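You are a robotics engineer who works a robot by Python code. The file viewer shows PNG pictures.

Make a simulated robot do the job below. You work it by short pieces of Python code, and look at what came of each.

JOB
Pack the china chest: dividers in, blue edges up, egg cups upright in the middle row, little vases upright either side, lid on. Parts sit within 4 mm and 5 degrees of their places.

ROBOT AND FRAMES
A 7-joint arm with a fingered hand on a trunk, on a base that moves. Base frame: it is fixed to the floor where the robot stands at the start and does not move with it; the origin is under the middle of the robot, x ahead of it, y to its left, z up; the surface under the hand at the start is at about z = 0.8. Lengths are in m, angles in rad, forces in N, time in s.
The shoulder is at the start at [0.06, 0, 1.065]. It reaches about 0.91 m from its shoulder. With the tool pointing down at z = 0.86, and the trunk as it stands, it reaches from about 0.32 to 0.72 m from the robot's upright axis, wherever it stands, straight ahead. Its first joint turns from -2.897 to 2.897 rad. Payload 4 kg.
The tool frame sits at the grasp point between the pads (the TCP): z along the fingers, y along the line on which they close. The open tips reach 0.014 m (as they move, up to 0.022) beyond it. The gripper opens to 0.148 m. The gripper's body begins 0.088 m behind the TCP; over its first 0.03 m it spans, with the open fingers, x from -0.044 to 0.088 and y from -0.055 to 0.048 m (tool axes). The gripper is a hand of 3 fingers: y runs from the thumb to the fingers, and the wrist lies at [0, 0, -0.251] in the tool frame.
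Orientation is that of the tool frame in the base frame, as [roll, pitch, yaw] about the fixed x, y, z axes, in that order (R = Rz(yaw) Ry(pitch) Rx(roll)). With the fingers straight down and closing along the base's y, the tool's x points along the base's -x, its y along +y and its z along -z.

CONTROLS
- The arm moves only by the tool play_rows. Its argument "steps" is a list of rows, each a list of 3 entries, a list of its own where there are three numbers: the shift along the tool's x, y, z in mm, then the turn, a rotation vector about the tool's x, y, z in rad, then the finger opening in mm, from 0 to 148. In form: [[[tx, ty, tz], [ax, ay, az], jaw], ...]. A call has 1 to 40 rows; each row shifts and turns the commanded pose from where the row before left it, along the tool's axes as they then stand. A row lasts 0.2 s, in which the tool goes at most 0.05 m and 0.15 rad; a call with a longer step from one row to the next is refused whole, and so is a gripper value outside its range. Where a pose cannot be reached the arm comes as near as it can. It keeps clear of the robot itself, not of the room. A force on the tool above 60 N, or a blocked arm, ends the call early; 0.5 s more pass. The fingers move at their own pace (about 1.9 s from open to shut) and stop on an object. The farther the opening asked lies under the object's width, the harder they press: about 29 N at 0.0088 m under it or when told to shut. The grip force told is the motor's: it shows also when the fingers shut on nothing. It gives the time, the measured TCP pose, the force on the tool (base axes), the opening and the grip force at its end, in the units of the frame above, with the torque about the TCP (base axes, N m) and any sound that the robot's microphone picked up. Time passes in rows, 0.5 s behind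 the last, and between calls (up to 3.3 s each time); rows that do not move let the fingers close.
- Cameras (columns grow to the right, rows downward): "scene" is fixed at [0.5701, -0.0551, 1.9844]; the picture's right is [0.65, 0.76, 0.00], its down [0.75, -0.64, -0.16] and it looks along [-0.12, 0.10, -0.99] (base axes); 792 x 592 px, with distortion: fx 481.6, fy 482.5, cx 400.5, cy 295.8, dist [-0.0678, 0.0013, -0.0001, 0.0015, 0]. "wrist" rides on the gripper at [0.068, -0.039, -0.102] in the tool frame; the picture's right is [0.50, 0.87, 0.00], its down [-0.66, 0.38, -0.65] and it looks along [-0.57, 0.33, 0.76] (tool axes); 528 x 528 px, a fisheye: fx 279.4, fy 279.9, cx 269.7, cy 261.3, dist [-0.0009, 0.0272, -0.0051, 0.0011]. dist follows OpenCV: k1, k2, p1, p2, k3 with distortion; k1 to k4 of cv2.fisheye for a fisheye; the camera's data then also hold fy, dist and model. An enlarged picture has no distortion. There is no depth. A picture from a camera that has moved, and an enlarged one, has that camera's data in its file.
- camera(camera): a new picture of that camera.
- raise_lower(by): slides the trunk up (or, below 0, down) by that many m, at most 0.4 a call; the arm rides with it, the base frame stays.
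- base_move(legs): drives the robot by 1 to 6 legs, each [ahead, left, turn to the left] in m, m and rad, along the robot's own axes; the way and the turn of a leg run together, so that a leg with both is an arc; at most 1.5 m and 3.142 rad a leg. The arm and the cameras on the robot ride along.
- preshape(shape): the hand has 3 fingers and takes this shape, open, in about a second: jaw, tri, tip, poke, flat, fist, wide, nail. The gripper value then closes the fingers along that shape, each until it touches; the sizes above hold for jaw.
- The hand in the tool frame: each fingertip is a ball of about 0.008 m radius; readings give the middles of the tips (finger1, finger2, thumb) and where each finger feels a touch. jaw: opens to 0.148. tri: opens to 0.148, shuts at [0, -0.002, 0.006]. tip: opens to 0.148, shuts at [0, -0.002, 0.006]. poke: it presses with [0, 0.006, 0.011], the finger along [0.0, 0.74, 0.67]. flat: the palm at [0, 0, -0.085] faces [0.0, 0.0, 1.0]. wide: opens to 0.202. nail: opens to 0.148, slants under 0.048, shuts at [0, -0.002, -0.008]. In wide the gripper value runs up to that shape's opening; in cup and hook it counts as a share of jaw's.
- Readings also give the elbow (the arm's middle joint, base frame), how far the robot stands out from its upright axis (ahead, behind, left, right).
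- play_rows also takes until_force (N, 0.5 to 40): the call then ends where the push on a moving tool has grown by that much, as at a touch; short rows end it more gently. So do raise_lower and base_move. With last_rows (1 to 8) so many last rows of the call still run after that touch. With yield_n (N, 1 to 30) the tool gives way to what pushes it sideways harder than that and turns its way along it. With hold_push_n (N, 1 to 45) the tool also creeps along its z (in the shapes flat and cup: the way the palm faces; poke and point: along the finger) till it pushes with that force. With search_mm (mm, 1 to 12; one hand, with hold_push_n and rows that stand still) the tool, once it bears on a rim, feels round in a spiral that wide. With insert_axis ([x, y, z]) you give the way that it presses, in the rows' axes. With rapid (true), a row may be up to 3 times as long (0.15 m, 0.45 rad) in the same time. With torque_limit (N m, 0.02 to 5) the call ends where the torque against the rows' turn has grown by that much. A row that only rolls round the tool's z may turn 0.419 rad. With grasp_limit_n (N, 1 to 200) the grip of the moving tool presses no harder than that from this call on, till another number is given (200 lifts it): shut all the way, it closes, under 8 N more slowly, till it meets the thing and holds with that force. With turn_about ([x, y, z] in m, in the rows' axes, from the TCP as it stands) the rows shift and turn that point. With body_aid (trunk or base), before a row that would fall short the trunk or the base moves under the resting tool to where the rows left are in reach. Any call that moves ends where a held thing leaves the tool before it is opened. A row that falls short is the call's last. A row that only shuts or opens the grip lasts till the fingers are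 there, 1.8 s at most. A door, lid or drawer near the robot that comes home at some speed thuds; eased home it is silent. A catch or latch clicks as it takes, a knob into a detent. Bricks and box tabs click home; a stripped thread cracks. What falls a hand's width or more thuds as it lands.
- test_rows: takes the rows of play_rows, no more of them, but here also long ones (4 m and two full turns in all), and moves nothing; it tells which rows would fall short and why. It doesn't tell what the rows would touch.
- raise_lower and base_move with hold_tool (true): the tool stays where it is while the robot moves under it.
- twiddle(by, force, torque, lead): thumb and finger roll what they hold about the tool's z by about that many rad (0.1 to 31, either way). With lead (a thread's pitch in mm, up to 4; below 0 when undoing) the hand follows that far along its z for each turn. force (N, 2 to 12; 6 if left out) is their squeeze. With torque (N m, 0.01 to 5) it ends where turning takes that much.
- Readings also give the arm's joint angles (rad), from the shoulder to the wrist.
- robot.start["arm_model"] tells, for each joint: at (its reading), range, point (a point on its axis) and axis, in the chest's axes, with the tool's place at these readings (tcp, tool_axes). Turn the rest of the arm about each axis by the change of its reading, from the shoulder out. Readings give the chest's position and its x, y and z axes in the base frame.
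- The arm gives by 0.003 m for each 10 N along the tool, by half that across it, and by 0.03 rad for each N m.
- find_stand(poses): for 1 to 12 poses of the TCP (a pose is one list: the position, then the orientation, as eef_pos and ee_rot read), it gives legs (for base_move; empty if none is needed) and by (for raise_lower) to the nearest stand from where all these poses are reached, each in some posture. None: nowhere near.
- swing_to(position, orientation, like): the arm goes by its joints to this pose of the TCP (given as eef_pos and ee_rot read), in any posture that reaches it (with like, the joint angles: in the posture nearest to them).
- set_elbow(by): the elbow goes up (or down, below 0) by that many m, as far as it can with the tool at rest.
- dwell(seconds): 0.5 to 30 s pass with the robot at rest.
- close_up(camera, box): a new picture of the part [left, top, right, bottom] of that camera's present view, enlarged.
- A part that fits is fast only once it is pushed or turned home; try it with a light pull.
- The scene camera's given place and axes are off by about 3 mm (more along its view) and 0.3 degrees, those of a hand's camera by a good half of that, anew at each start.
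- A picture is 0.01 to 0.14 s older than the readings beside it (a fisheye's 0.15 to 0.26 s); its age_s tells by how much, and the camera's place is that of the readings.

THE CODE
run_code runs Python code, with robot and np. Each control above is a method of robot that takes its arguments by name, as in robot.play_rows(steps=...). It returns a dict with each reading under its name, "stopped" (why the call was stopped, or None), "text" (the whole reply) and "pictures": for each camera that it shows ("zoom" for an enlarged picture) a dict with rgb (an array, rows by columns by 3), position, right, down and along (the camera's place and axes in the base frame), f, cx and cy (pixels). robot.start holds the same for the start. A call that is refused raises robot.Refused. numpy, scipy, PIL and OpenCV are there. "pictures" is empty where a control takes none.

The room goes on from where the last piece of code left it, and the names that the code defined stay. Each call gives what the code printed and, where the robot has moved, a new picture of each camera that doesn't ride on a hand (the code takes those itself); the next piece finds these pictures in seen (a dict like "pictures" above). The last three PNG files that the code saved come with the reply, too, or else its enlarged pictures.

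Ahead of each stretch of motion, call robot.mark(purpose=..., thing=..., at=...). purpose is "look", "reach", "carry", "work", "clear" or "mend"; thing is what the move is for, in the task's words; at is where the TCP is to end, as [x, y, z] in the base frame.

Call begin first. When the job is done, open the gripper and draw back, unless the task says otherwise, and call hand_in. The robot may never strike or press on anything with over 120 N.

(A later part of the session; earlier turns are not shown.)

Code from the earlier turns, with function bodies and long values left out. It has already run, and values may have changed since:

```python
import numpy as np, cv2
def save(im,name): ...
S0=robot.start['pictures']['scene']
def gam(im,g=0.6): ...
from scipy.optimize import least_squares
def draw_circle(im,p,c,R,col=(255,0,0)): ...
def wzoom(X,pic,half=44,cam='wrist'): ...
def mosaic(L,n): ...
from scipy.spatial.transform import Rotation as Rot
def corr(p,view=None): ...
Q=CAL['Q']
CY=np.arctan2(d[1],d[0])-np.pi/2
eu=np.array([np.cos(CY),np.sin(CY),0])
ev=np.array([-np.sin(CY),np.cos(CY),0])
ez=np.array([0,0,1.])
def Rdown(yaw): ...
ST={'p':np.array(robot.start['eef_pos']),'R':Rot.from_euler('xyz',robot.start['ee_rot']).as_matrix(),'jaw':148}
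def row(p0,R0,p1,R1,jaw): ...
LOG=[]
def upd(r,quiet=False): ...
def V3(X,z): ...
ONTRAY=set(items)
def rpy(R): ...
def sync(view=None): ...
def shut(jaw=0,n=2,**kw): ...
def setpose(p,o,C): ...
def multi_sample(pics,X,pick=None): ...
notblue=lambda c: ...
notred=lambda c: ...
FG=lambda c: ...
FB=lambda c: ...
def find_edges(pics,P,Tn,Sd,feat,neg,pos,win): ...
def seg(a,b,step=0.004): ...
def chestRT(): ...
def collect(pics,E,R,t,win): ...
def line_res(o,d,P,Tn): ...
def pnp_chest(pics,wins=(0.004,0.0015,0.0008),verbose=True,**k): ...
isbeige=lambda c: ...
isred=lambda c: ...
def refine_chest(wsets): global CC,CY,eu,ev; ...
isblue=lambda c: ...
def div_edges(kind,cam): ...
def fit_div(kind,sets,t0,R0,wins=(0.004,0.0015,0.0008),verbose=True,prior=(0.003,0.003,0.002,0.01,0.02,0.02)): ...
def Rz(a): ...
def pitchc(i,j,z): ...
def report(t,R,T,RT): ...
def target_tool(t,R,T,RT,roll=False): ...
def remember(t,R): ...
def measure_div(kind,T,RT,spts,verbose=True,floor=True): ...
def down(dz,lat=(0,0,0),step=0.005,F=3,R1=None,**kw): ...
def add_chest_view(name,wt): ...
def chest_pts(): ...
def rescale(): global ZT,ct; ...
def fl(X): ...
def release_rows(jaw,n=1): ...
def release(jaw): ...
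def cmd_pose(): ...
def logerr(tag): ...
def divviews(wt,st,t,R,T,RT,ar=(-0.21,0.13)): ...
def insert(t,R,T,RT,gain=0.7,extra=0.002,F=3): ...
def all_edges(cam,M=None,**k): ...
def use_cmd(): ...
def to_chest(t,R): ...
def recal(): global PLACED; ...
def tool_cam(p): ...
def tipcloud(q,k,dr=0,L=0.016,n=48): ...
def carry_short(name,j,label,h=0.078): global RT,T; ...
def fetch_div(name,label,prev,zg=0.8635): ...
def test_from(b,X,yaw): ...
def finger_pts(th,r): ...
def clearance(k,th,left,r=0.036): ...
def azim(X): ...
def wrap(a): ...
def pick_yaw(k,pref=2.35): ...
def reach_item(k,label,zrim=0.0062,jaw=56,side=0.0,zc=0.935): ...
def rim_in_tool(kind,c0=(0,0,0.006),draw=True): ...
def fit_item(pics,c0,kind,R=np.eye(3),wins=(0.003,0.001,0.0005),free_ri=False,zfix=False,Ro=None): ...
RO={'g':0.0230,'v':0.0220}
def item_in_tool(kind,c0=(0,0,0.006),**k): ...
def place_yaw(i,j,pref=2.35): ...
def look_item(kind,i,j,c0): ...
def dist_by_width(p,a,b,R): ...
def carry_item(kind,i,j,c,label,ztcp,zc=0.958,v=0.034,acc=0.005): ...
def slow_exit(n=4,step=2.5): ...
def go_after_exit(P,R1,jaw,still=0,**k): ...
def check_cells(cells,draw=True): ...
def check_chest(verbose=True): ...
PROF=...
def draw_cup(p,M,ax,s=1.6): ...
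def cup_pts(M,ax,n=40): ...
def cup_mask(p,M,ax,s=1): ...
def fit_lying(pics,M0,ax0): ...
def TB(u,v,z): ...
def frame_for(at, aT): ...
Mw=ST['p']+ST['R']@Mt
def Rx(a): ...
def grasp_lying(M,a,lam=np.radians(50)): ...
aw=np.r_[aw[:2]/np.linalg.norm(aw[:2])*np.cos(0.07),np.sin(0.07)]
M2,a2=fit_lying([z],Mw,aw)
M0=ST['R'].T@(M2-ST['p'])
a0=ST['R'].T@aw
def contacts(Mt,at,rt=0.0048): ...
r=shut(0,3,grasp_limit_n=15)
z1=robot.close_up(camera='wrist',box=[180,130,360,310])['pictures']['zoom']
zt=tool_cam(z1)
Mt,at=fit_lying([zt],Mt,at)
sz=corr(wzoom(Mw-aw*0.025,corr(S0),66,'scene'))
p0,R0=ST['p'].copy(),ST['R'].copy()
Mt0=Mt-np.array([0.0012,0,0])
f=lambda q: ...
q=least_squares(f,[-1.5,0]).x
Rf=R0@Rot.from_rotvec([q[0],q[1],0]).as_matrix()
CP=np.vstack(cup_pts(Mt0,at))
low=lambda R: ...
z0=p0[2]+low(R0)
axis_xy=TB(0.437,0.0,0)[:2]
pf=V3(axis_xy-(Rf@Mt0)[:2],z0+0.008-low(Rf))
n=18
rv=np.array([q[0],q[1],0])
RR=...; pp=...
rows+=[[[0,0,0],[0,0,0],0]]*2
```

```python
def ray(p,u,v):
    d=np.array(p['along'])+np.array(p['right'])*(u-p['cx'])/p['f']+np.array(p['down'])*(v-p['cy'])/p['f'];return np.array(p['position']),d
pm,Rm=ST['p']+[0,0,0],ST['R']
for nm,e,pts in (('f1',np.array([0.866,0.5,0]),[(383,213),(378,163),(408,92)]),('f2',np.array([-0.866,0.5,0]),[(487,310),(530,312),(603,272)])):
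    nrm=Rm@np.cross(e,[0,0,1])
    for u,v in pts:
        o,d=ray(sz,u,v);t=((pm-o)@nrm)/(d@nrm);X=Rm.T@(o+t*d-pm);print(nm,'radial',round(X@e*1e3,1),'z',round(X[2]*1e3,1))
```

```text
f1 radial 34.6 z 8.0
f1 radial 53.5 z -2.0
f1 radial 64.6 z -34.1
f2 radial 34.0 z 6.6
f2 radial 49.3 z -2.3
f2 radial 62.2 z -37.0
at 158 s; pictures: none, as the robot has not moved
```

```python
FE=[np.array([0.866,0.5,0]),np.array([-0.866,0.5,0]),np.array([0,-1.,0])]
def hand_pts(rt=0.029):
    ch=np.array([(rt,0.0058),(rt+0.022,-0.002),(rt+0.035,-0.036),(0.040,-0.09)]);P=[]
    for e in FE:
        for a,b in zip(ch[:-1],ch[1:]):
            for s in np.linspace(0,1,7): c=a+(b-a)*s;P.append(e*c[0]+[0,0,c[1]])
    return np.array(P)
def clear_items(p,R,rt=0.029,skip=(),rad=0.011):
    P=hand_pts(rt)@R.T+p;best=(1,None)
    for k in ONTRAY:
        if k in skip: continue
        dr=np.maximum(0,np.linalg.norm(P[:,:2]-Q[k][:2],axis=1)-0.0235);dz=np.maximum(0,P[:,2]-Q[k][2]+0.001)
        best=min(best,(np.hypot(dr,dz).min()-rad,k))
    return round(best[0]*1e3,1),best[1]
def swing(lift,n=20,lag=0.14):
    rows=[];pp,RR=p0,R0;out=[]
    for k in range(1,n+1):
        s=k/n;u=np.clip((s-lag)/(1-lag),0,1);u=3*u*u-2*u**3
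        Rk=R0@Rot.from_rotvec(rv*u).as_matrix();xy=p0[:2]+(pf[:2]-p0[:2])*u
        a=min(1,s/0.35);a=3*a*a-2*a**3;b=np.clip((s-0.5)/0.5,0,1);b=3*b*b-2*b**3
        pk=V3(xy,z0+lift*a+(0.008-lift)*b-low(Rk));rows.append(row(pp,RR,pk,Rk,0));pp,RR=pk,Rk;out.append(clear_items(pk,Rk))
    return rows,out
print(clear_items(p0,R0))
for lf in (0.008,0.02,0.03): print(lf,swing(lf)[1])
```

```text
(np.float64(-0.2), 'v3')
0.008 [(np.float64(-0.2), 'v3'), (np.float64(-0.2), 'v3'), (np.float64(-0.2), 'v3'), (np.float64(-0.1), 'v3'), (np.float64(-0.0), 'v3'), (np.float64(0.1), 'v3'), (np.float64(0.2), 'v3'), (np.float64(0.2), 'v3'), (np.float64(-0.3), 'v3'), (np.float64(-0.4), 'v3'), (np.float64(0.5), 'v3'), (np.float64(1.4), 'v3'), (np.float64(2.3), 'v3'), (np.float64(3.5), 'v3'), (np.float64(4.5), 'v3'), (np.float64(5.2), 'v3'), (np.float64(5.5), 'v3'), (np.float64(5.6), 'v3'), (np.float64(5.6), 'v3'), (np.float64(5.5), 'v3')]
0.02 [(np.float64(-0.2), 'v3'), (np.float64(-0.2), 'v3'), (np.float64(-0.2), 'v3'), (np.float64(-0.1), 'v3'), (np.float64(-0.0), 'v3'), (np.float64(0.1), 'v3'), (np.float64(0.2), 'v3'), (np.float64(0.2), 'v3'), (np.float64(0.4), 'v3'), (np.float64(1.8), 'v3'), (np.float64(3.2), 'v3'), (np.float64(5.5), 'v3'), (np.float64(7.5), 'v3'), (np.float64(8.6), 'v3'), (np.float64(8.8), 'v3'), (np.float64(8.3), 'v3'), (np.float64(7.4), 'v3'), (np.float64(6.5), 'v3'), (np.float64(5.8), 'v3'), (np.float64(5.5), 'v3')]
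0.03 [(np.float64(-0.2), 'v3'), (np.float64(-0.2), 'v3'), (np.float64(-0.2), 'v3'), (np.float64(-0.1), 'v3'), (np.float64(-0.0), 'v3'), (np.float64(0.1), 'v3'), (np.float64(0.2), 'v3'), (np.float64(0.8), 'v3'), (np.float64(2.4), 'v3'), (np.float64(5.4), 'v3'), (np.float64(9.2), 'v3'), (np.float64(12.2), 'v3'), (np.float64(13.8), 'v3'), (np.float64(13.9), 'v3'), (np.float64(12.9), 'v3'), (np.float64(11.1), 'v3'), (np.float64(9.0), 'v3'), (np.float64(7.2), 'v3'), (np.float64(6.0), 'v3'), (np.float64(5.5), 'v3')]
at 158 s; pictures: none, as the robot has not moved
```

```python
axis_xy=TB(0.432,-0.006,0)[:2];pf=V3(axis_xy-(Rf@Mt0)[:2],z0+0.007-low(Rf))
def swing(lift,n=19,lag=0.12):
    rows=[];pp,RR=p0,R0;out=[]
    for k in range(1,n+1):
        s=k/n;u=np.clip((s-lag)/(1-lag),0,1);u=0.3*u+0.7*(3*u*u-2*u**3)
        a=min(1,s/0.35);a=3*a*a-2*a**3;b=np.clip((s-0.5)/0.5,0,1);b=3*b*b-2*b**3
        Rk=R0@Rot.from_rotvec(rv*u).as_matrix();d=pf-p0;du=d@eu;xy=(p0+(d-du*eu)*u+du*eu*a)[:2]
        pk=V3(xy,z0+lift*a+(0.007-lift)*b-low(Rk));rows.append(row(pp,RR,pk,Rk,0));pp,RR=pk,Rk;out.append(clear_items(pk,Rk))
    return rows,out
rows,out=swing(0.022);print([(float(a),b) for a,b in out]);print(max(np.linalg.norm(r_[1]) for r_ in rows))
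rows+=[[[0,0,0],[0,0,0],0]]*2
t=robot.test_rows(steps=rows)['text'];assert t.startswith('every row'),t
assert min(o[0] for o in out[3:])>1.0
robot.mark(purpose='mend',thing='fallen egg cup',at=fl(pf))
r=upd(robot.play_rows(steps=rows));print(r['fingertips'])
p=sync()
z1=robot.close_up(camera='wrist',box=[180,130,360,310])['pictures']['zoom'];zt=tool_cam(z1)
Mt,at=fit_lying([zt],Mt,at);print(Mt*1e3,at,ST['R']@at);contacts(Mt,at)
sz=corr(wzoom(pf,corr(S0),66,'scene'))
save(gam(p['rgb']),'a.png');save(draw_cup(zt,Mt,at),'b.png');save(gam(sz['rgb']),'c.png')
```

```text
[(0.1, 'v3'), (0.7, 'v3'), (1.6, 'v3'), (2.7, 'v3'), (3.5, 'v3'), (3.4, 'v1'), (3.6, 'v1'), (3.7, 'v1'), (3.7, 'v1'), (4.8, 'v1'), (6.6, 'v1'), (7.9, 'v1'), (8.3, 'v1'), (7.8, 'v1'), (6.6, 'v1'), (5.0, 'v1'), (3.4, 'v1'), (2.1, 'v1'), (1.4, 'v1')]
0.12441317267150391
t 162.2 p [0.4296, 0.0346, 0.8606] rot [2.472, 0.013, -3.044] F [0.5, 0.6, -0.1] T [0.01, 0.01, -0.02] gap 0.0386 gf 15.2 stop None
    touch: [[0.0203, 0.0136, 0.0044], [-0.0208, 0.0146, 0.0046], [0.0005, -0.0174, 0.008]]
[[0.0256, 0.0147, 0.0064], [-0.0257, 0.0149, 0.0053], [-0.0002, -0.0218, 0.0057]]
[-1.36029613 13.55487906 -1.54943415] [-0.01747341  0.58850501 -0.80830472] [ 0.00659125 -0.03996122  0.99917949]
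f1 r 29.0 tip d 5.8 contact d 5.2
f2 r 32.0 tip d 4.0 contact d 3.4
th r 21.6 tip d 26.7 contact d 26.1
at 162 s; pictures: scene, a.png, b.png, c.png
```

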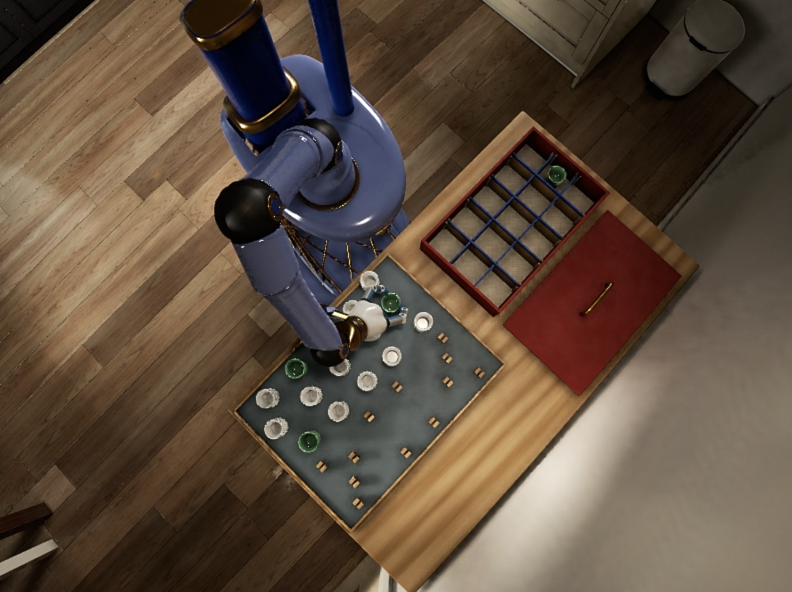

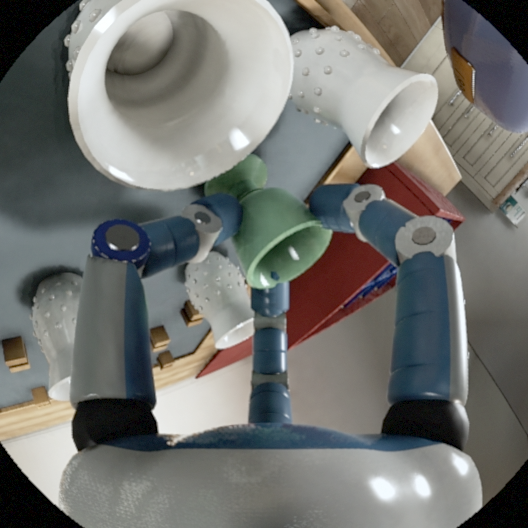

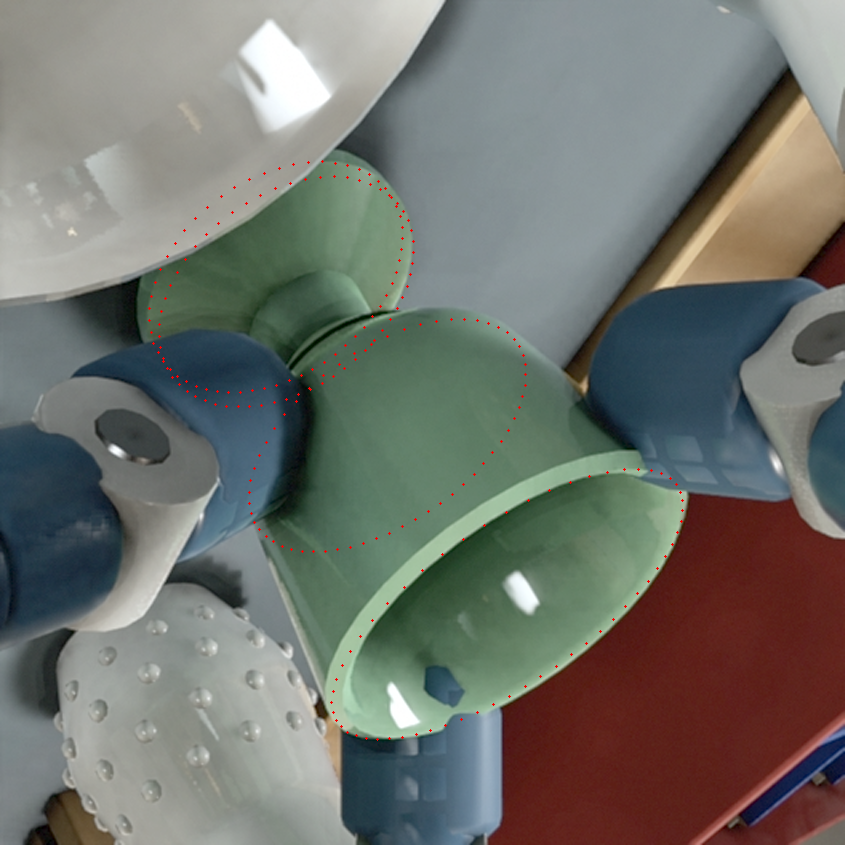

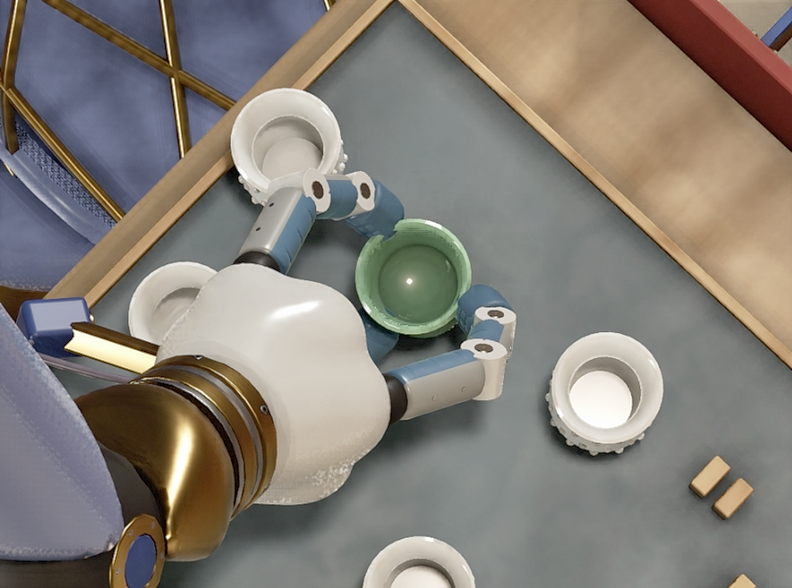

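```python
use_cmd();print(ST['p'])
robot.mark(purpose='mend',thing='fallen egg cup',at=fl(ST['p']+eu*0.005-ez*0.007))
r=down(0.010,lat=eu*0.005,step=0.0015,F=1.5)
p=sync()
z1=robot.close_up(camera='wrist',box=[180,130,360,310])['pictures']['zoom'];zt=tool_cam(z1)
sz=corr(wzoom(pf,corr(S0),66,'scene'))
print(cmd_pose()[0],clear_items(ST['p'],ST['R']),clear_items(ST['p'],ST['R'],rt=0.034))
save(gam(p['rgb']),'a.png');save(draw_cup(zt,Mt,at),'b.png');save(gam(sz['rgb']),'c.png')
```

```text
[0.4308321  0.03349035 0.86033206]
t 163.8 p [0.4344, 0.0346, 0.8546] rot [2.474, 0.015, -3.045] F [0.2, 0.1, -1.3] T [-0.03, -0.01, -0.01] gap 0.0382 gf 15.2 stop stopped in row 5: the force on the tool changed by as much as was asked; the commanded pose now lies on the row's line, as far along as the tool got
    touch: [[0.0213, 0.0154, 0.0047], [-0.0206, 0.0161, 0.0052], [0.0003, -0.0168, 0.0061]]
[0.43582217 0.03432317 0.85630524] (np.float64(2.1), 'v1') (np.float64(-0.5), 'v1')
at 164 s; pictures: scene, a.png, b.png, c.png
```

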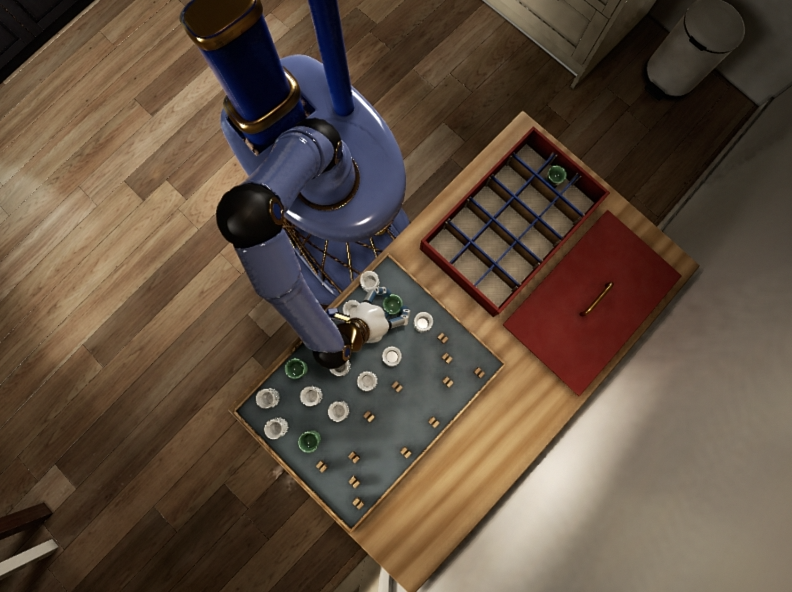

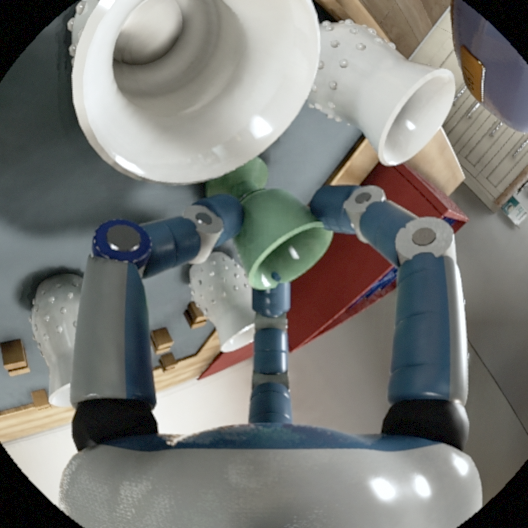

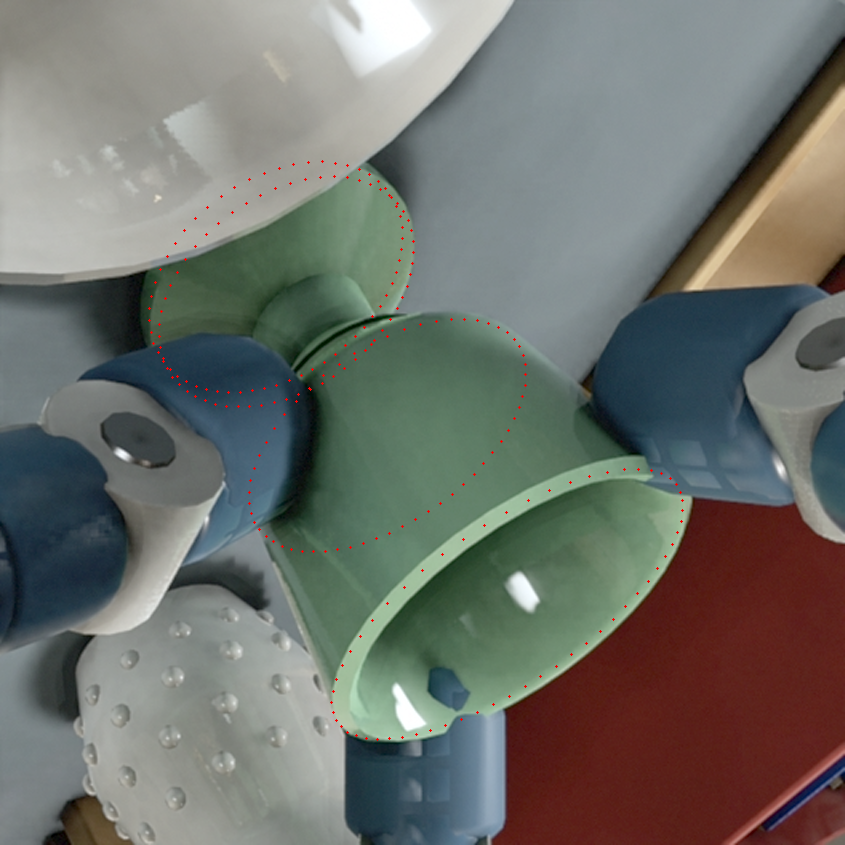

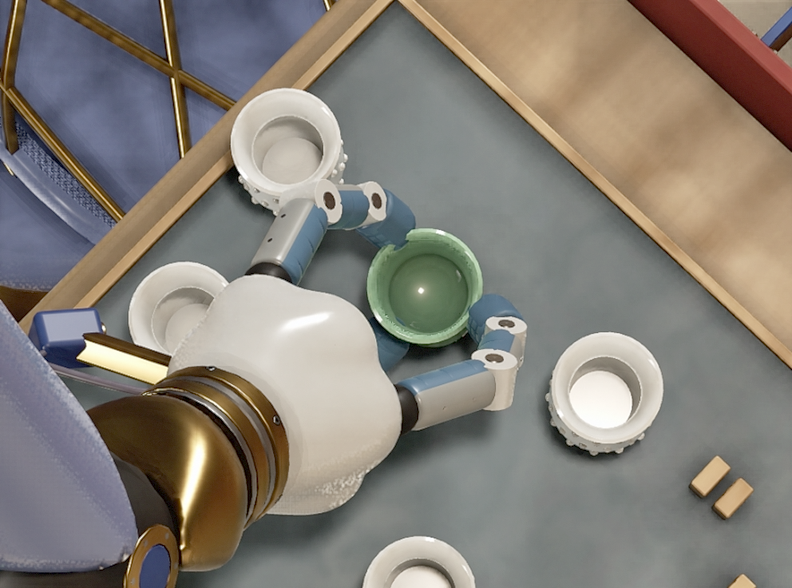

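```python
robot.mark(purpose='mend',thing='fallen egg cup',at=fl(ST['p']))
r=release(51);print(r['fingertips'])
p=sync()
X0=V3(ST['p']+ST['R']@Mt0,0.8651)
sz=corr(wzoom(X0,corr(S0),66,'scene'))
c,Ri,q=fit_item([sz],X0,'g',zfix=True,free_ri=True,wins=(0.005,0.0015,0.0006));print(X0,c,Ri,q)
im=gam(sz['rgb']).copy();draw_circle(im,sz,c,RO['g']);save(im,'c.png');save(gam(p['rgb']),'a.png')
Q['g1']=c;ONTRAY.add('g1');print(pick_yaw('g1'),[ (a,round(clearance('g1',np.radians(a)+CY,ONTRAY)*1e3,1)) for a in range(180,300,10)])
```

```text
t 165.2 p [0.4344, 0.0346, 0.8548] rot [2.474, 0.015, -3.045] F [-0.4, 0.1, 0.8] T [0.01, -0.01, 0.01] gap 0.052 gf 0.1 stop None
[[0.0298, 0.0169, 0.0056], [-0.0294, 0.0168, 0.0068], [0.0005, -0.0324, 0.0063]]
[0.43427117 0.03912384 0.8651    ] [0.43465917 0.04515932 0.86510026] 0.019725947614772605 (np.float64(1.0), np.float64(0.8))
(np.float64(2.200200045234207), np.float64(0.01377956908143333), 210) [(180, np.float64(1.4)), (190, np.float64(3.1)), (200, np.float64(7.6)), (210, np.float64(13.8)), (220, np.float64(16.2)), (230, np.float64(9.8)), (240, np.float64(4.9)), (250, np.float64(2.7)), (260, np.float64(3.8)), (270, np.float64(7.7)), (280, np.float64(7.7)), (290, np.float64(3.1))]
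at 165 s; pictures: scene, c.png, a.png
```

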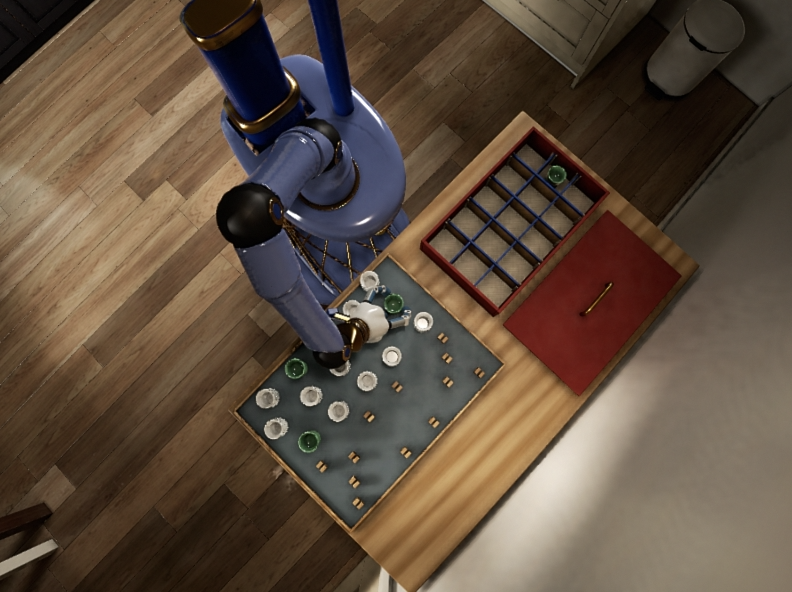

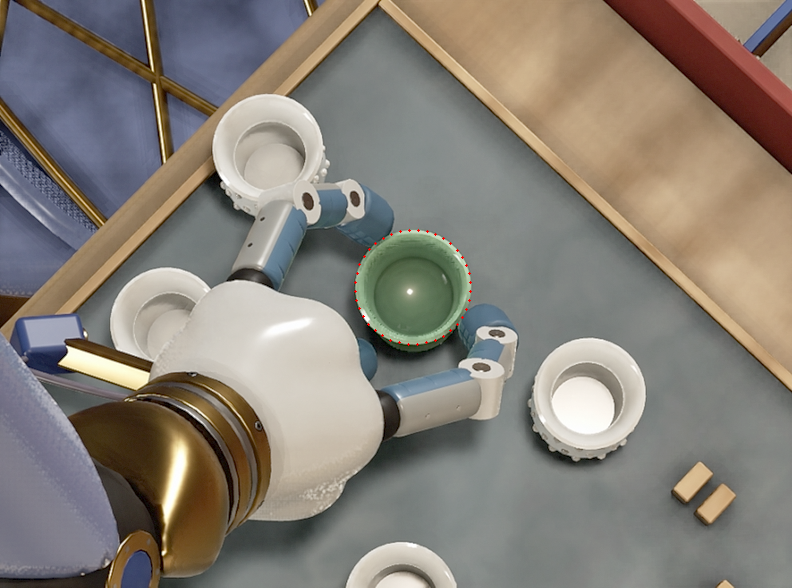

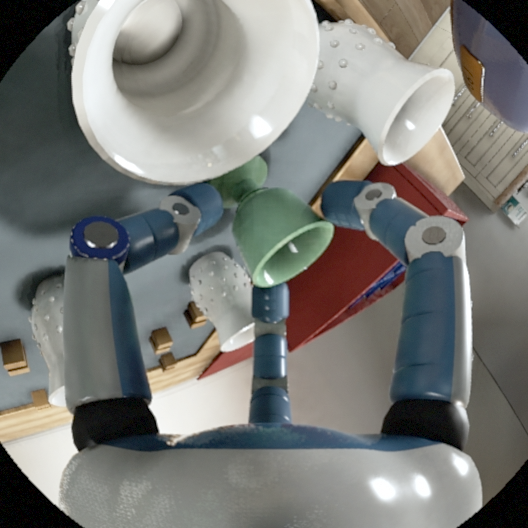

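```python
use_cmd();p0,R0=ST['p'].copy(),ST['R'].copy()
psi=np.radians(215)+CY-np.pi/2
g=V3(Q['g1'],Q['g1'][2]+0.0012)
rvl=Rot.from_rotvec(np.cross(R0[:,2],-ez)/np.linalg.norm(np.cross(R0[:,2],-ez))*np.arccos(-R0[2,2])).as_rotvec()
Rv=Rot.from_rotvec(rvl).as_matrix()@R0;dpsi=Rot.from_matrix(Rdown(psi)@Rv.T).as_rotvec()[2];print(dpsi)
ss=lambda x:(lambda u:3*u*u-2*u**3)(np.clip(x,0,1))
sl=lambda x:0.5*np.clip(x,0,1)+0.5*ss(x)
n=19;rows=[];pp,RR=p0,R0
for k in range(1,n+1):
    s=k/n;Rk=Rz(dpsi*sl((s-0.27)/0.55))@Rot.from_rotvec(rvl*sl(s/0.55)).as_matrix()@R0
    xy=p0[:2]+(g-p0)[:2]*sl((s-0.05)/0.55)
    zk=p0[2]+(0.893-p0[2])*sl(s/0.42)+(g[2]-0.893)*ss((s-0.66)/0.34)
    pk=V3(xy,zk);jw=51+5*sl((s-0.05)/0.3);rows.append(row(pp,RR,pk,Rk,jw));pp,RR=pk,Rk
    rt=0.033+(jw-51)*0.0006;T=hand_pts(rt)@Rk.T+pk
    dr=np.maximum(0,np.linalg.norm(T[:,:2]-Q['g1'][:2],axis=1)-0.023);dz=np.maximum(0,T[:,2]-0.8641)
    print(k,pk.round(4),round(np.linalg.norm(rows[-1][1]),3),clear_items(pk,Rk,rt,skip=('g1',)),'cup',[round((np.hypot(dr,dz)[21*f_:21*f_+21].min()-0.008)*1e3,1) for f_ in range(3)])
rows+=[[[0,0,0],[0,0,0],56]]*2
print(robot.test_rows(steps=rows)['text'][:100])
```

```text
-0.9572518540932697
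1 [0.4366 0.0344 0.8592] 0.041 (np.float64(1.8), 'v3') cup [np.float64(-2.6), np.float64(-1.0), np.float64(3.2)]
2 [0.4365 0.0351 0.8636] 0.056 (np.float64(4.0), 'v3') cup [np.float64(-1.1), np.float64(0.5), np.float64(4.1)]
3 [0.4363 0.036  0.8689] 0.067 (np.float64(6.9), 'v3') cup [np.float64(2.3), np.float64(3.7), np.float64(5.2)]
4 [0.4361 0.0371 0.8746] 0.075 (np.float64(10.0), 'v3') cup [np.float64(6.6), np.float64(7.7), np.float64(6.2)]
5 [0.4359 0.0383 0.8803] 0.079 (np.float64(13.0), 'v3') cup [np.float64(11.0), np.float64(11.9), np.float64(7.1)]
6 [0.4357 0.0396 0.8856] 0.094 (np.float64(15.3), 'v3') cup [np.float64(14.8), np.float64(15.8), np.float64(8.7)]
7 [0.4354 0.0408 0.89  ] 0.109 (np.float64(16.8), 'v3') cup [np.float64(17.8), np.float64(18.7), np.float64(12.3)]
8 [0.4352 0.0421 0.893 ] 0.118 (np.float64(17.5), 'v3') cup [np.float64(19.6), np.float64(20.5), np.float64(15.9)]
9 [0.435  0.0432 0.893 ] 0.122 (np.float64(16.0), 'v3') cup [np.float64(18.9), np.float64(19.5), np.float64(17.3)]
10 [0.4348 0.0442 0.893 ] 0.122 (np.float64(15.1), 'v3') cup [np.float64(18.4), np.float64(18.8), np.float64(18.4)]
11 [0.4347 0.0449 0.893 ] 0.115 (np.float64(15.6), 'v3') cup [np.float64(18.4), np.float64(18.5), np.float64(18.6)]
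12 [0.4347 0.0452 0.893 ] 0.111 (np.float64(17.3), 'v3') cup [np.float64(18.5), np.float64(18.5), np.float64(18.5)]
13 [0.4347 0.0452 0.8926] 0.103 (np.float64(19.3), 'v3') cup [np.float64(18.2), np.float64(18.2), np.float64(18.2)]
14 [0.4347 0.0452 0.8895] 0.089 (np.float64(19.7), 'v3') cup [np.float64(15.5), np.float64(15.5), np.float64(15.5)]
15 [0.4347 0.0452 0.8843] 0.071 (np.float64(17.7), 'v2') cup [np.float64(11.4), np.float64(11.4), np.float64(11.4)]
16 [0.4347 0.0452 0.8782] 0.031 (np.float64(15.1), 'v1') cup [np.float64(7.4), np.float64(7.4), np.float64(7.4)]
17 [0.4347 0.0452 0.8724] 0.0 (np.float64(13.0), 'v1') cup [np.float64(5.2), np.float64(5.2), np.float64(5.2)]
18 [0.4347 0.0452 0.868 ] 0.0 (np.float64(11.9), 'v2') cup [np.float64(5.0), np.float64(5.0), np.float64(5.0)]
19 [0.4347 0.0452 0.8663] 0.0 (np.float64(11.4), 'v2') cup [np.float64(5.0), np.float64(5.0), np.float64(5.0)]
every row is in reach
fingertips at the last pose, as now bent (base frame): [[0.428, 0.078, 0.86],
at 165 s; pictures: scene
```

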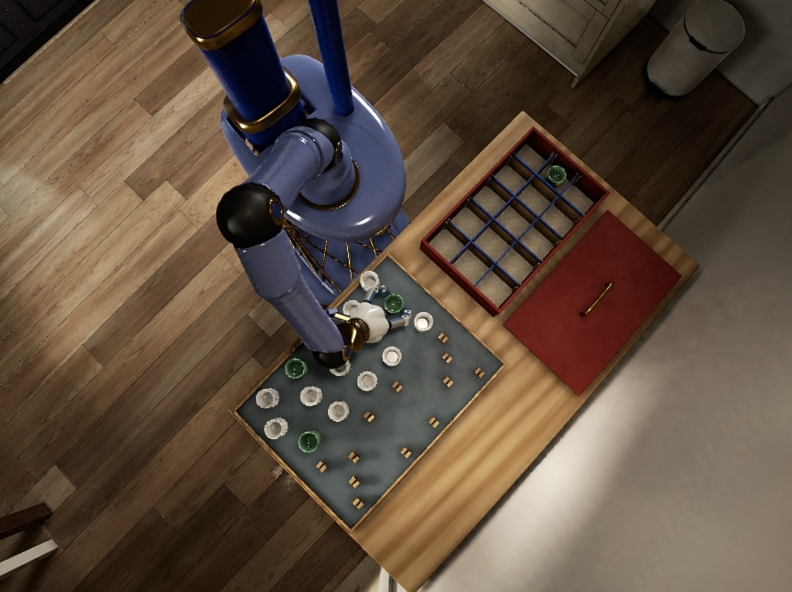

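```python
for k,r_ in enumerate(rows): r_[2]=min(56,55+k)
robot.mark(purpose='reach',thing='egg cup',at=fl(g))
r=upd(robot.play_rows(steps=rows));ST['jaw']=56
p=sync();c,Ri,q,im=item_in_tool('g',(0,0,0.001));print(c*1e3,q);save(im,'b.png');save(gam(p['rgb']),'a.png')
```

```text
t 169.5 p [0.4336, 0.0451, 0.8664] rot [-3.14, -0.002, 2.291] F [0.9, -0.4, 0.4] T [0.02, -0.02, -0.02] gap 0.055 gf 0.1 stop None
[0.86304923 0.81699899 0.6482486 ] (np.float64(0.96), np.float64(0.8))
at 170 s; pictures: scene, b.png, a.png
```

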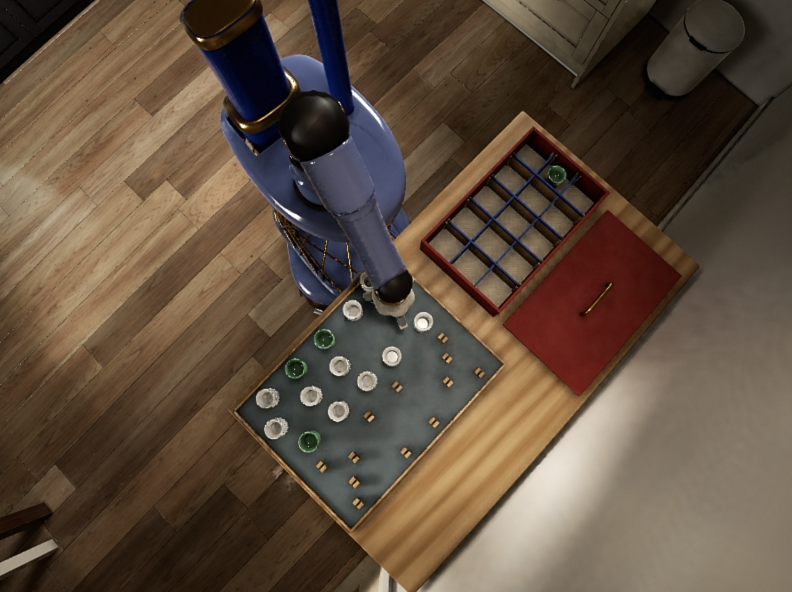

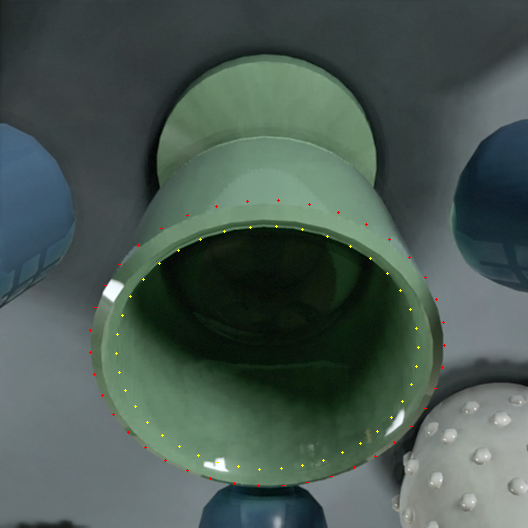

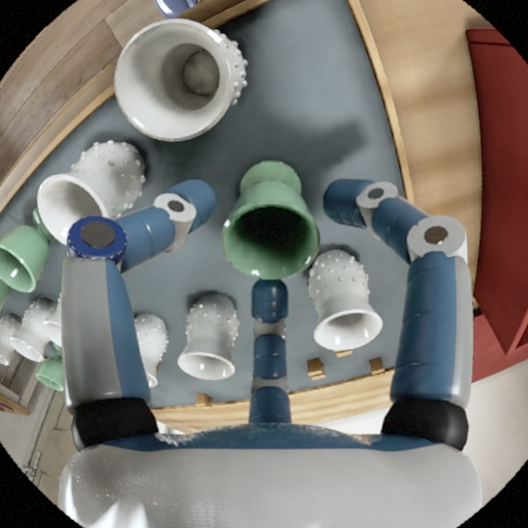

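```python
r=shut(0,2,grasp_limit_n=15)
c,Ri,q,im=item_in_tool('g',(0,0,0.001));print(c*1e3,q)
assert 0.040<r['finger_gap']<0.046 and c[2]<0.002
ONTRAY.discard('g1')
carry_item('g',0,1,c,'egg cup',0.886)
c,d,im=look_item('g',0,1,c);save(im,'b.png');save(gam(ST['pic']['rgb']),'a.png')
```

```text
t 170.9 p [0.4337, 0.045, 0.8663] rot [-3.14, 0.0, 2.291] F [-0.2, 0.1, -0.1] T [0.01, -0.04, 0.0] gap 0.0373 gf 11.2 stop None
    touch: [[0.0179, 0.0106, 0.0047], [-0.0193, 0.0131, 0.0044], [0.0014, -0.0196, 0.0046]]
[ 1.83558715  1.37540032 -0.22475731] (np.float64(0.93), np.float64(0.82))
Traceback (most recent call last):
  File "code98", line 3, in <module>
    assert 0.040<r['finger_gap']<0.046 and c[2]<0.002
           ^^^^^^^^^^^^^^^^^^^^^^^^^^^^^^^^^^^^^^^^^^
AssertionError
at 171 s; pictures: scene, 1124_zoom.png
```

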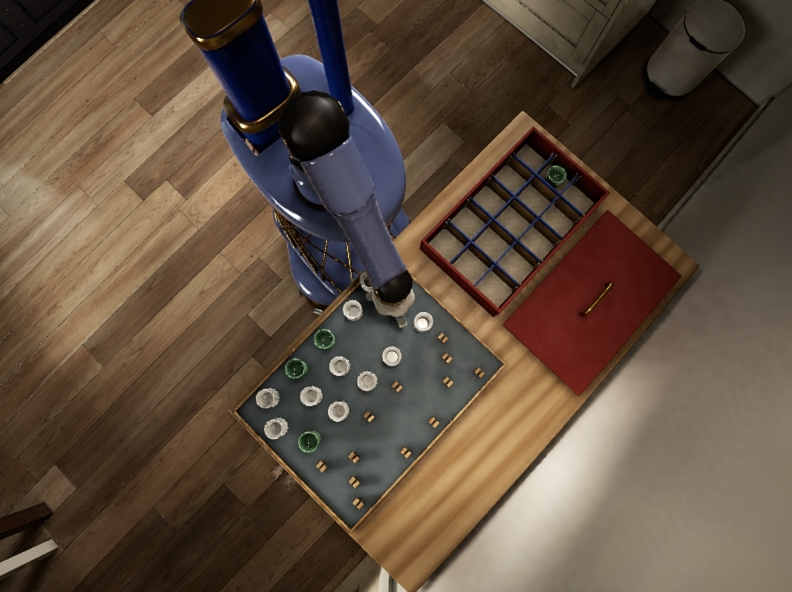

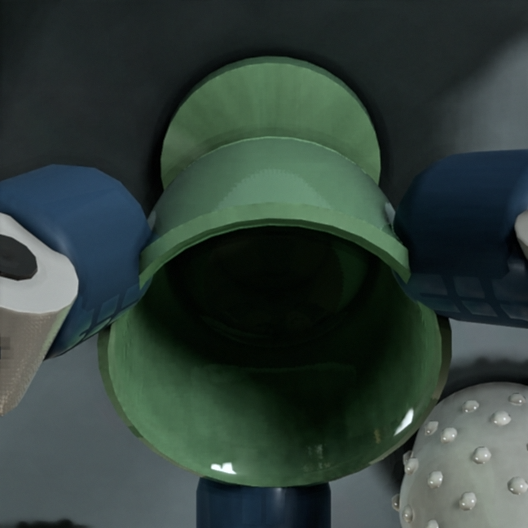

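```python
print([(r_['time_s'],r_['finger_gap'],r_['gripper_force']) for r_ in LOG if 100<r_['time_s']<140])
ONTRAY.discard('g1')
carry_item('g',0,1,c,'egg cup',0.886)
c,d,im=look_item('g',0,1,c);save(im,'b.png');save(gam(ST['pic']['rgb']),'a.png')
```

```text
[(101.3, 0.0028, 29.6), (105.5, 0.003, 29.3), (106.8, 0.0166, 0.0), (111.1, 0.0553, 0.0), (112.4, 0.0389, 8.9), (114.5, 0.0209, 0.1), (115.6, 0.0, 8.6), (118.4, 0.0553, 0.0), (119.8, 0.0383, 14.9), (125.9, 0.0383, 15.2), (128.9, 0.0382, 14.5), (130.2, 0.0441, 0.0), (135.0, 0.0592, 0.1), (136.6, 0.0574, 0.0), (138.0, 0.0574, 0.1), (139.3, 0.0346, 6.5)]
thumb 255
t 176.0 p [0.4607, 0.4844, 0.8865] rot [-3.141, 0.0, 2.988] F [-0.1, 0.2, -1.1] T [0.0, 0.0, 0.01] gap 0.0388 gf 10.8 stop None
    touch: [[0.0199, 0.0104, 0.0056], [-0.0178, 0.0132, 0.0053], [0.0, -0.0192, 0.0039]]
pnp [ 1.31  1.42 -0.78  0.52  0.98 -0.63] n 274 med 0.12 sd [0.12 0.12 0.09 0.57 0.79 0.44]
in hand [ 1.52  1.86 -0.31] (np.float64(0.77), np.float64(0.82)) | rim from cell centre/divider top [ 0.57  0.43 19.38] | tcp above divider top 19.07 tilt [0.0021 0.0007]
at 176 s; pictures: scene, b.png, a.png
```

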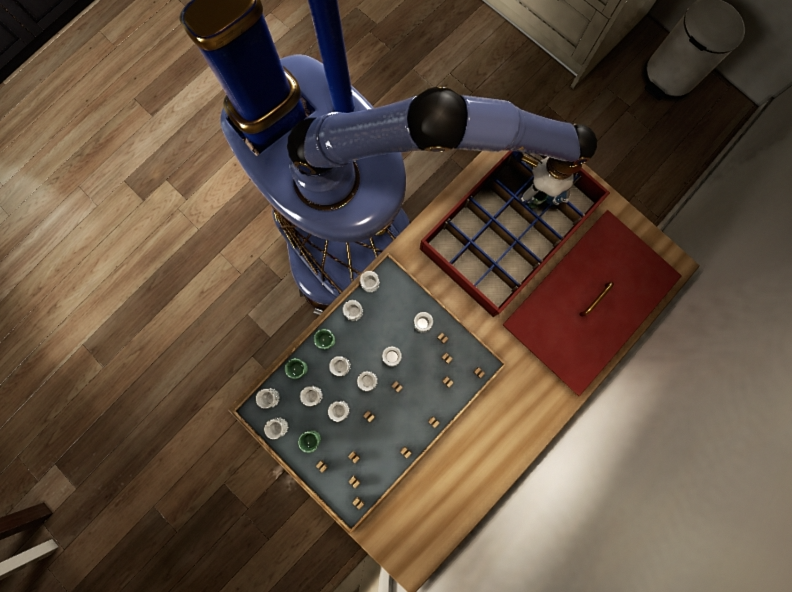

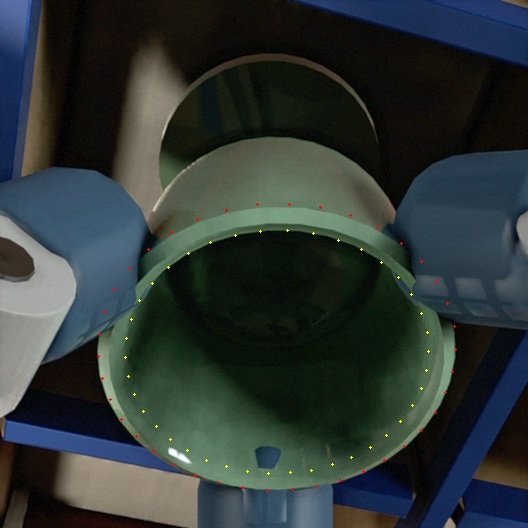

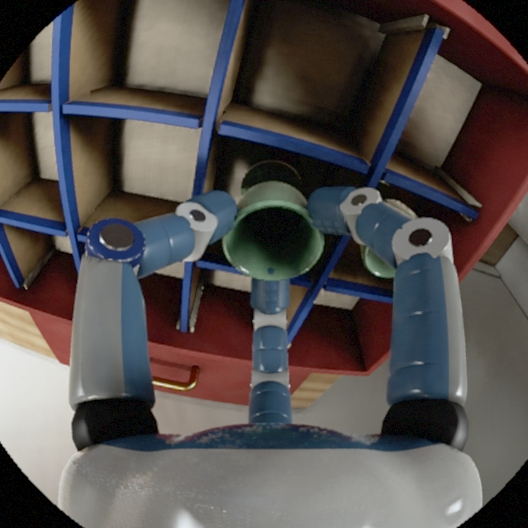

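```python
def set_item(d,gap=0.0028,jaw=46,seat=-0.0002,label='egg cup'):
    use_cmd();lat=-(eu*d[0]+ev*d[1]);dz=d[2]-seat-gap
    robot.mark(purpose='carry',thing=label,at=fl(ST['p']+lat-ez*dz))
    r=down(dz,lat=lat,step=0.0045,F=2.5)
    return r
r=set_item(d)
c,d,im=look_item('g',0,1,c)
robot.mark(purpose='clear',thing='egg cup',at=fl(ST['p']))
r=release(46);print(r['fingertips'])
c2,d2,im2=look_item('g',0,1,c+[0,0,0.003]);save(mosaic([im,im2],2),'b.png');save(gam(ST['pic']['rgb']),'a.png')
```

```text
t 177.2 p [0.4599, 0.4854, 0.8705] rot [-3.141, 0.005, 2.99] F [-0.9, 0.7, -0.2] T [0.02, 0.0, 0.01] gap 0.0388 gf 10.2 stop None
    touch: [[0.0194, 0.011, 0.0051], [-0.0197, 0.0128, 0.0052], [0.0015, -0.0192, 0.0045]]
pnp [ 0.39 -0.66  0.81  0.05  1.62  0.08] n 267 med 0.12 sd [0.11 0.11 0.09 0.54 0.74 0.48]
in hand [ 1.38  2.09 -0.01] (np.float64(0.79), np.float64(0.82)) | rim from cell centre/divider top [-0.04 -0.14  4.84] | tcp above divider top 4.84 tilt [0.0015 0.0015]
t 178.5 p [0.4594, 0.4855, 0.8702] rot [-3.139, 0.004, 2.989] F [-2.4, -1.8, 0.2] T [0.02, -0.03, 0.03] gap 0.0473 gf 0.0 stop None
    touch: [-, [-0.0345, 0.0195, 0.0046], -]
[[0.0266, 0.0159, 0.0046], [-0.0244, 0.0151, 0.0049], [0.0005, -0.0282, 0.0051]]
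pnp [ 0.13 -0.46 -0.6   0.22  1.3   0.43] n 258 med 0.12 sd [0.11 0.11 0.09 0.55 0.75 0.5 ]
in hand [ 9.34 -0.18 -5.02] (np.float64(0.49), np.float64(0.24)) | rim from cell centre/divider top [-9.01  0.19  8.04] | tcp above divider top 3.04 tilt [0.0015 0.0016]
at 179 s; pictures: scene, b.png, a.png
```

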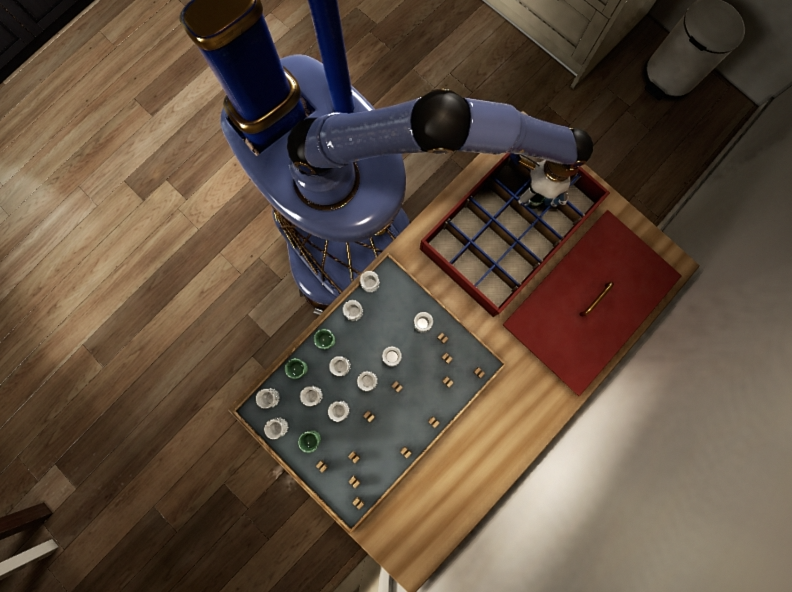

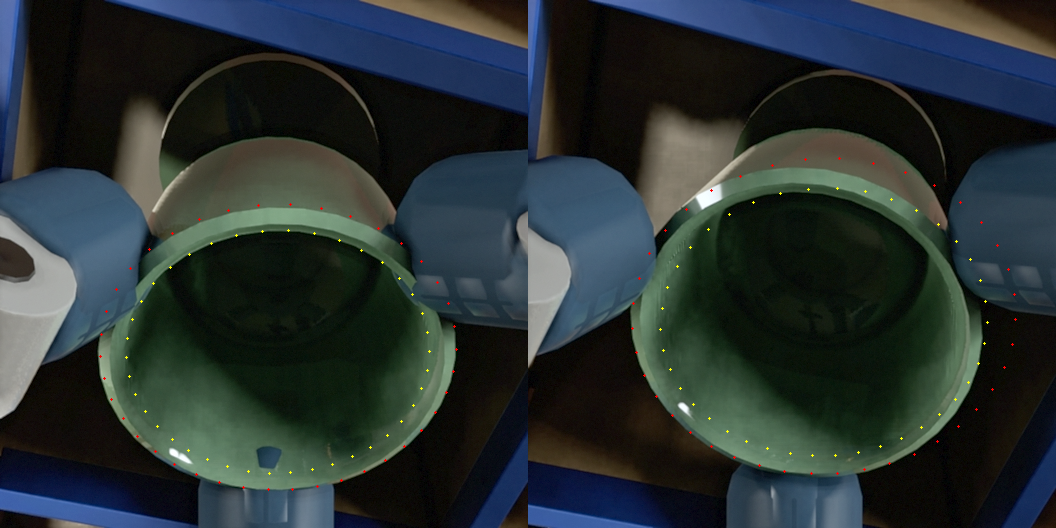

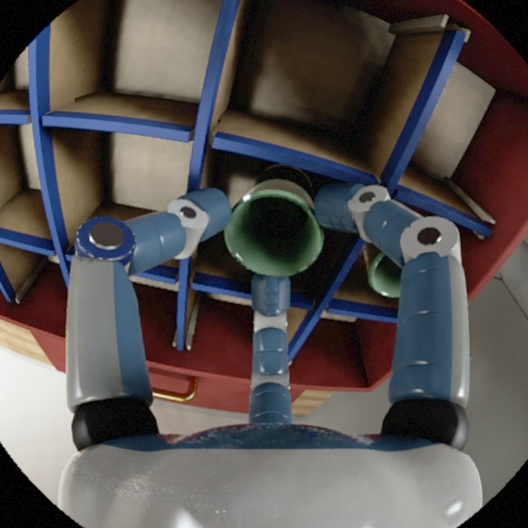

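```python
c2,d2,im2=look_item('g',0,1,np.array([0.001,0.001,0.004]))
z=robot.close_up(camera='wrist',box=[180,130,360,310])['pictures']['zoom']
save(gam(z['rgb'],0.45),'b.png');save(gam(ST['pic']['rgb']),'a.png');save(im2,'c.png')
```

```text
pnp [ 0.14 -0.47 -0.6   0.23  1.29  0.42] n 258 med 0.12 sd [0.11 0.11 0.09 0.54 0.75 0.5 ]
in hand [3.49 2.15 1.82] (np.float64(0.39), np.float64(0.16)) | rim from cell centre/divider top [-2.75  0.93  1.22] | tcp above divider top 3.04 tilt [0.0014 0.0016]
at 179 s; pictures: b.png, a.png, c.png
```

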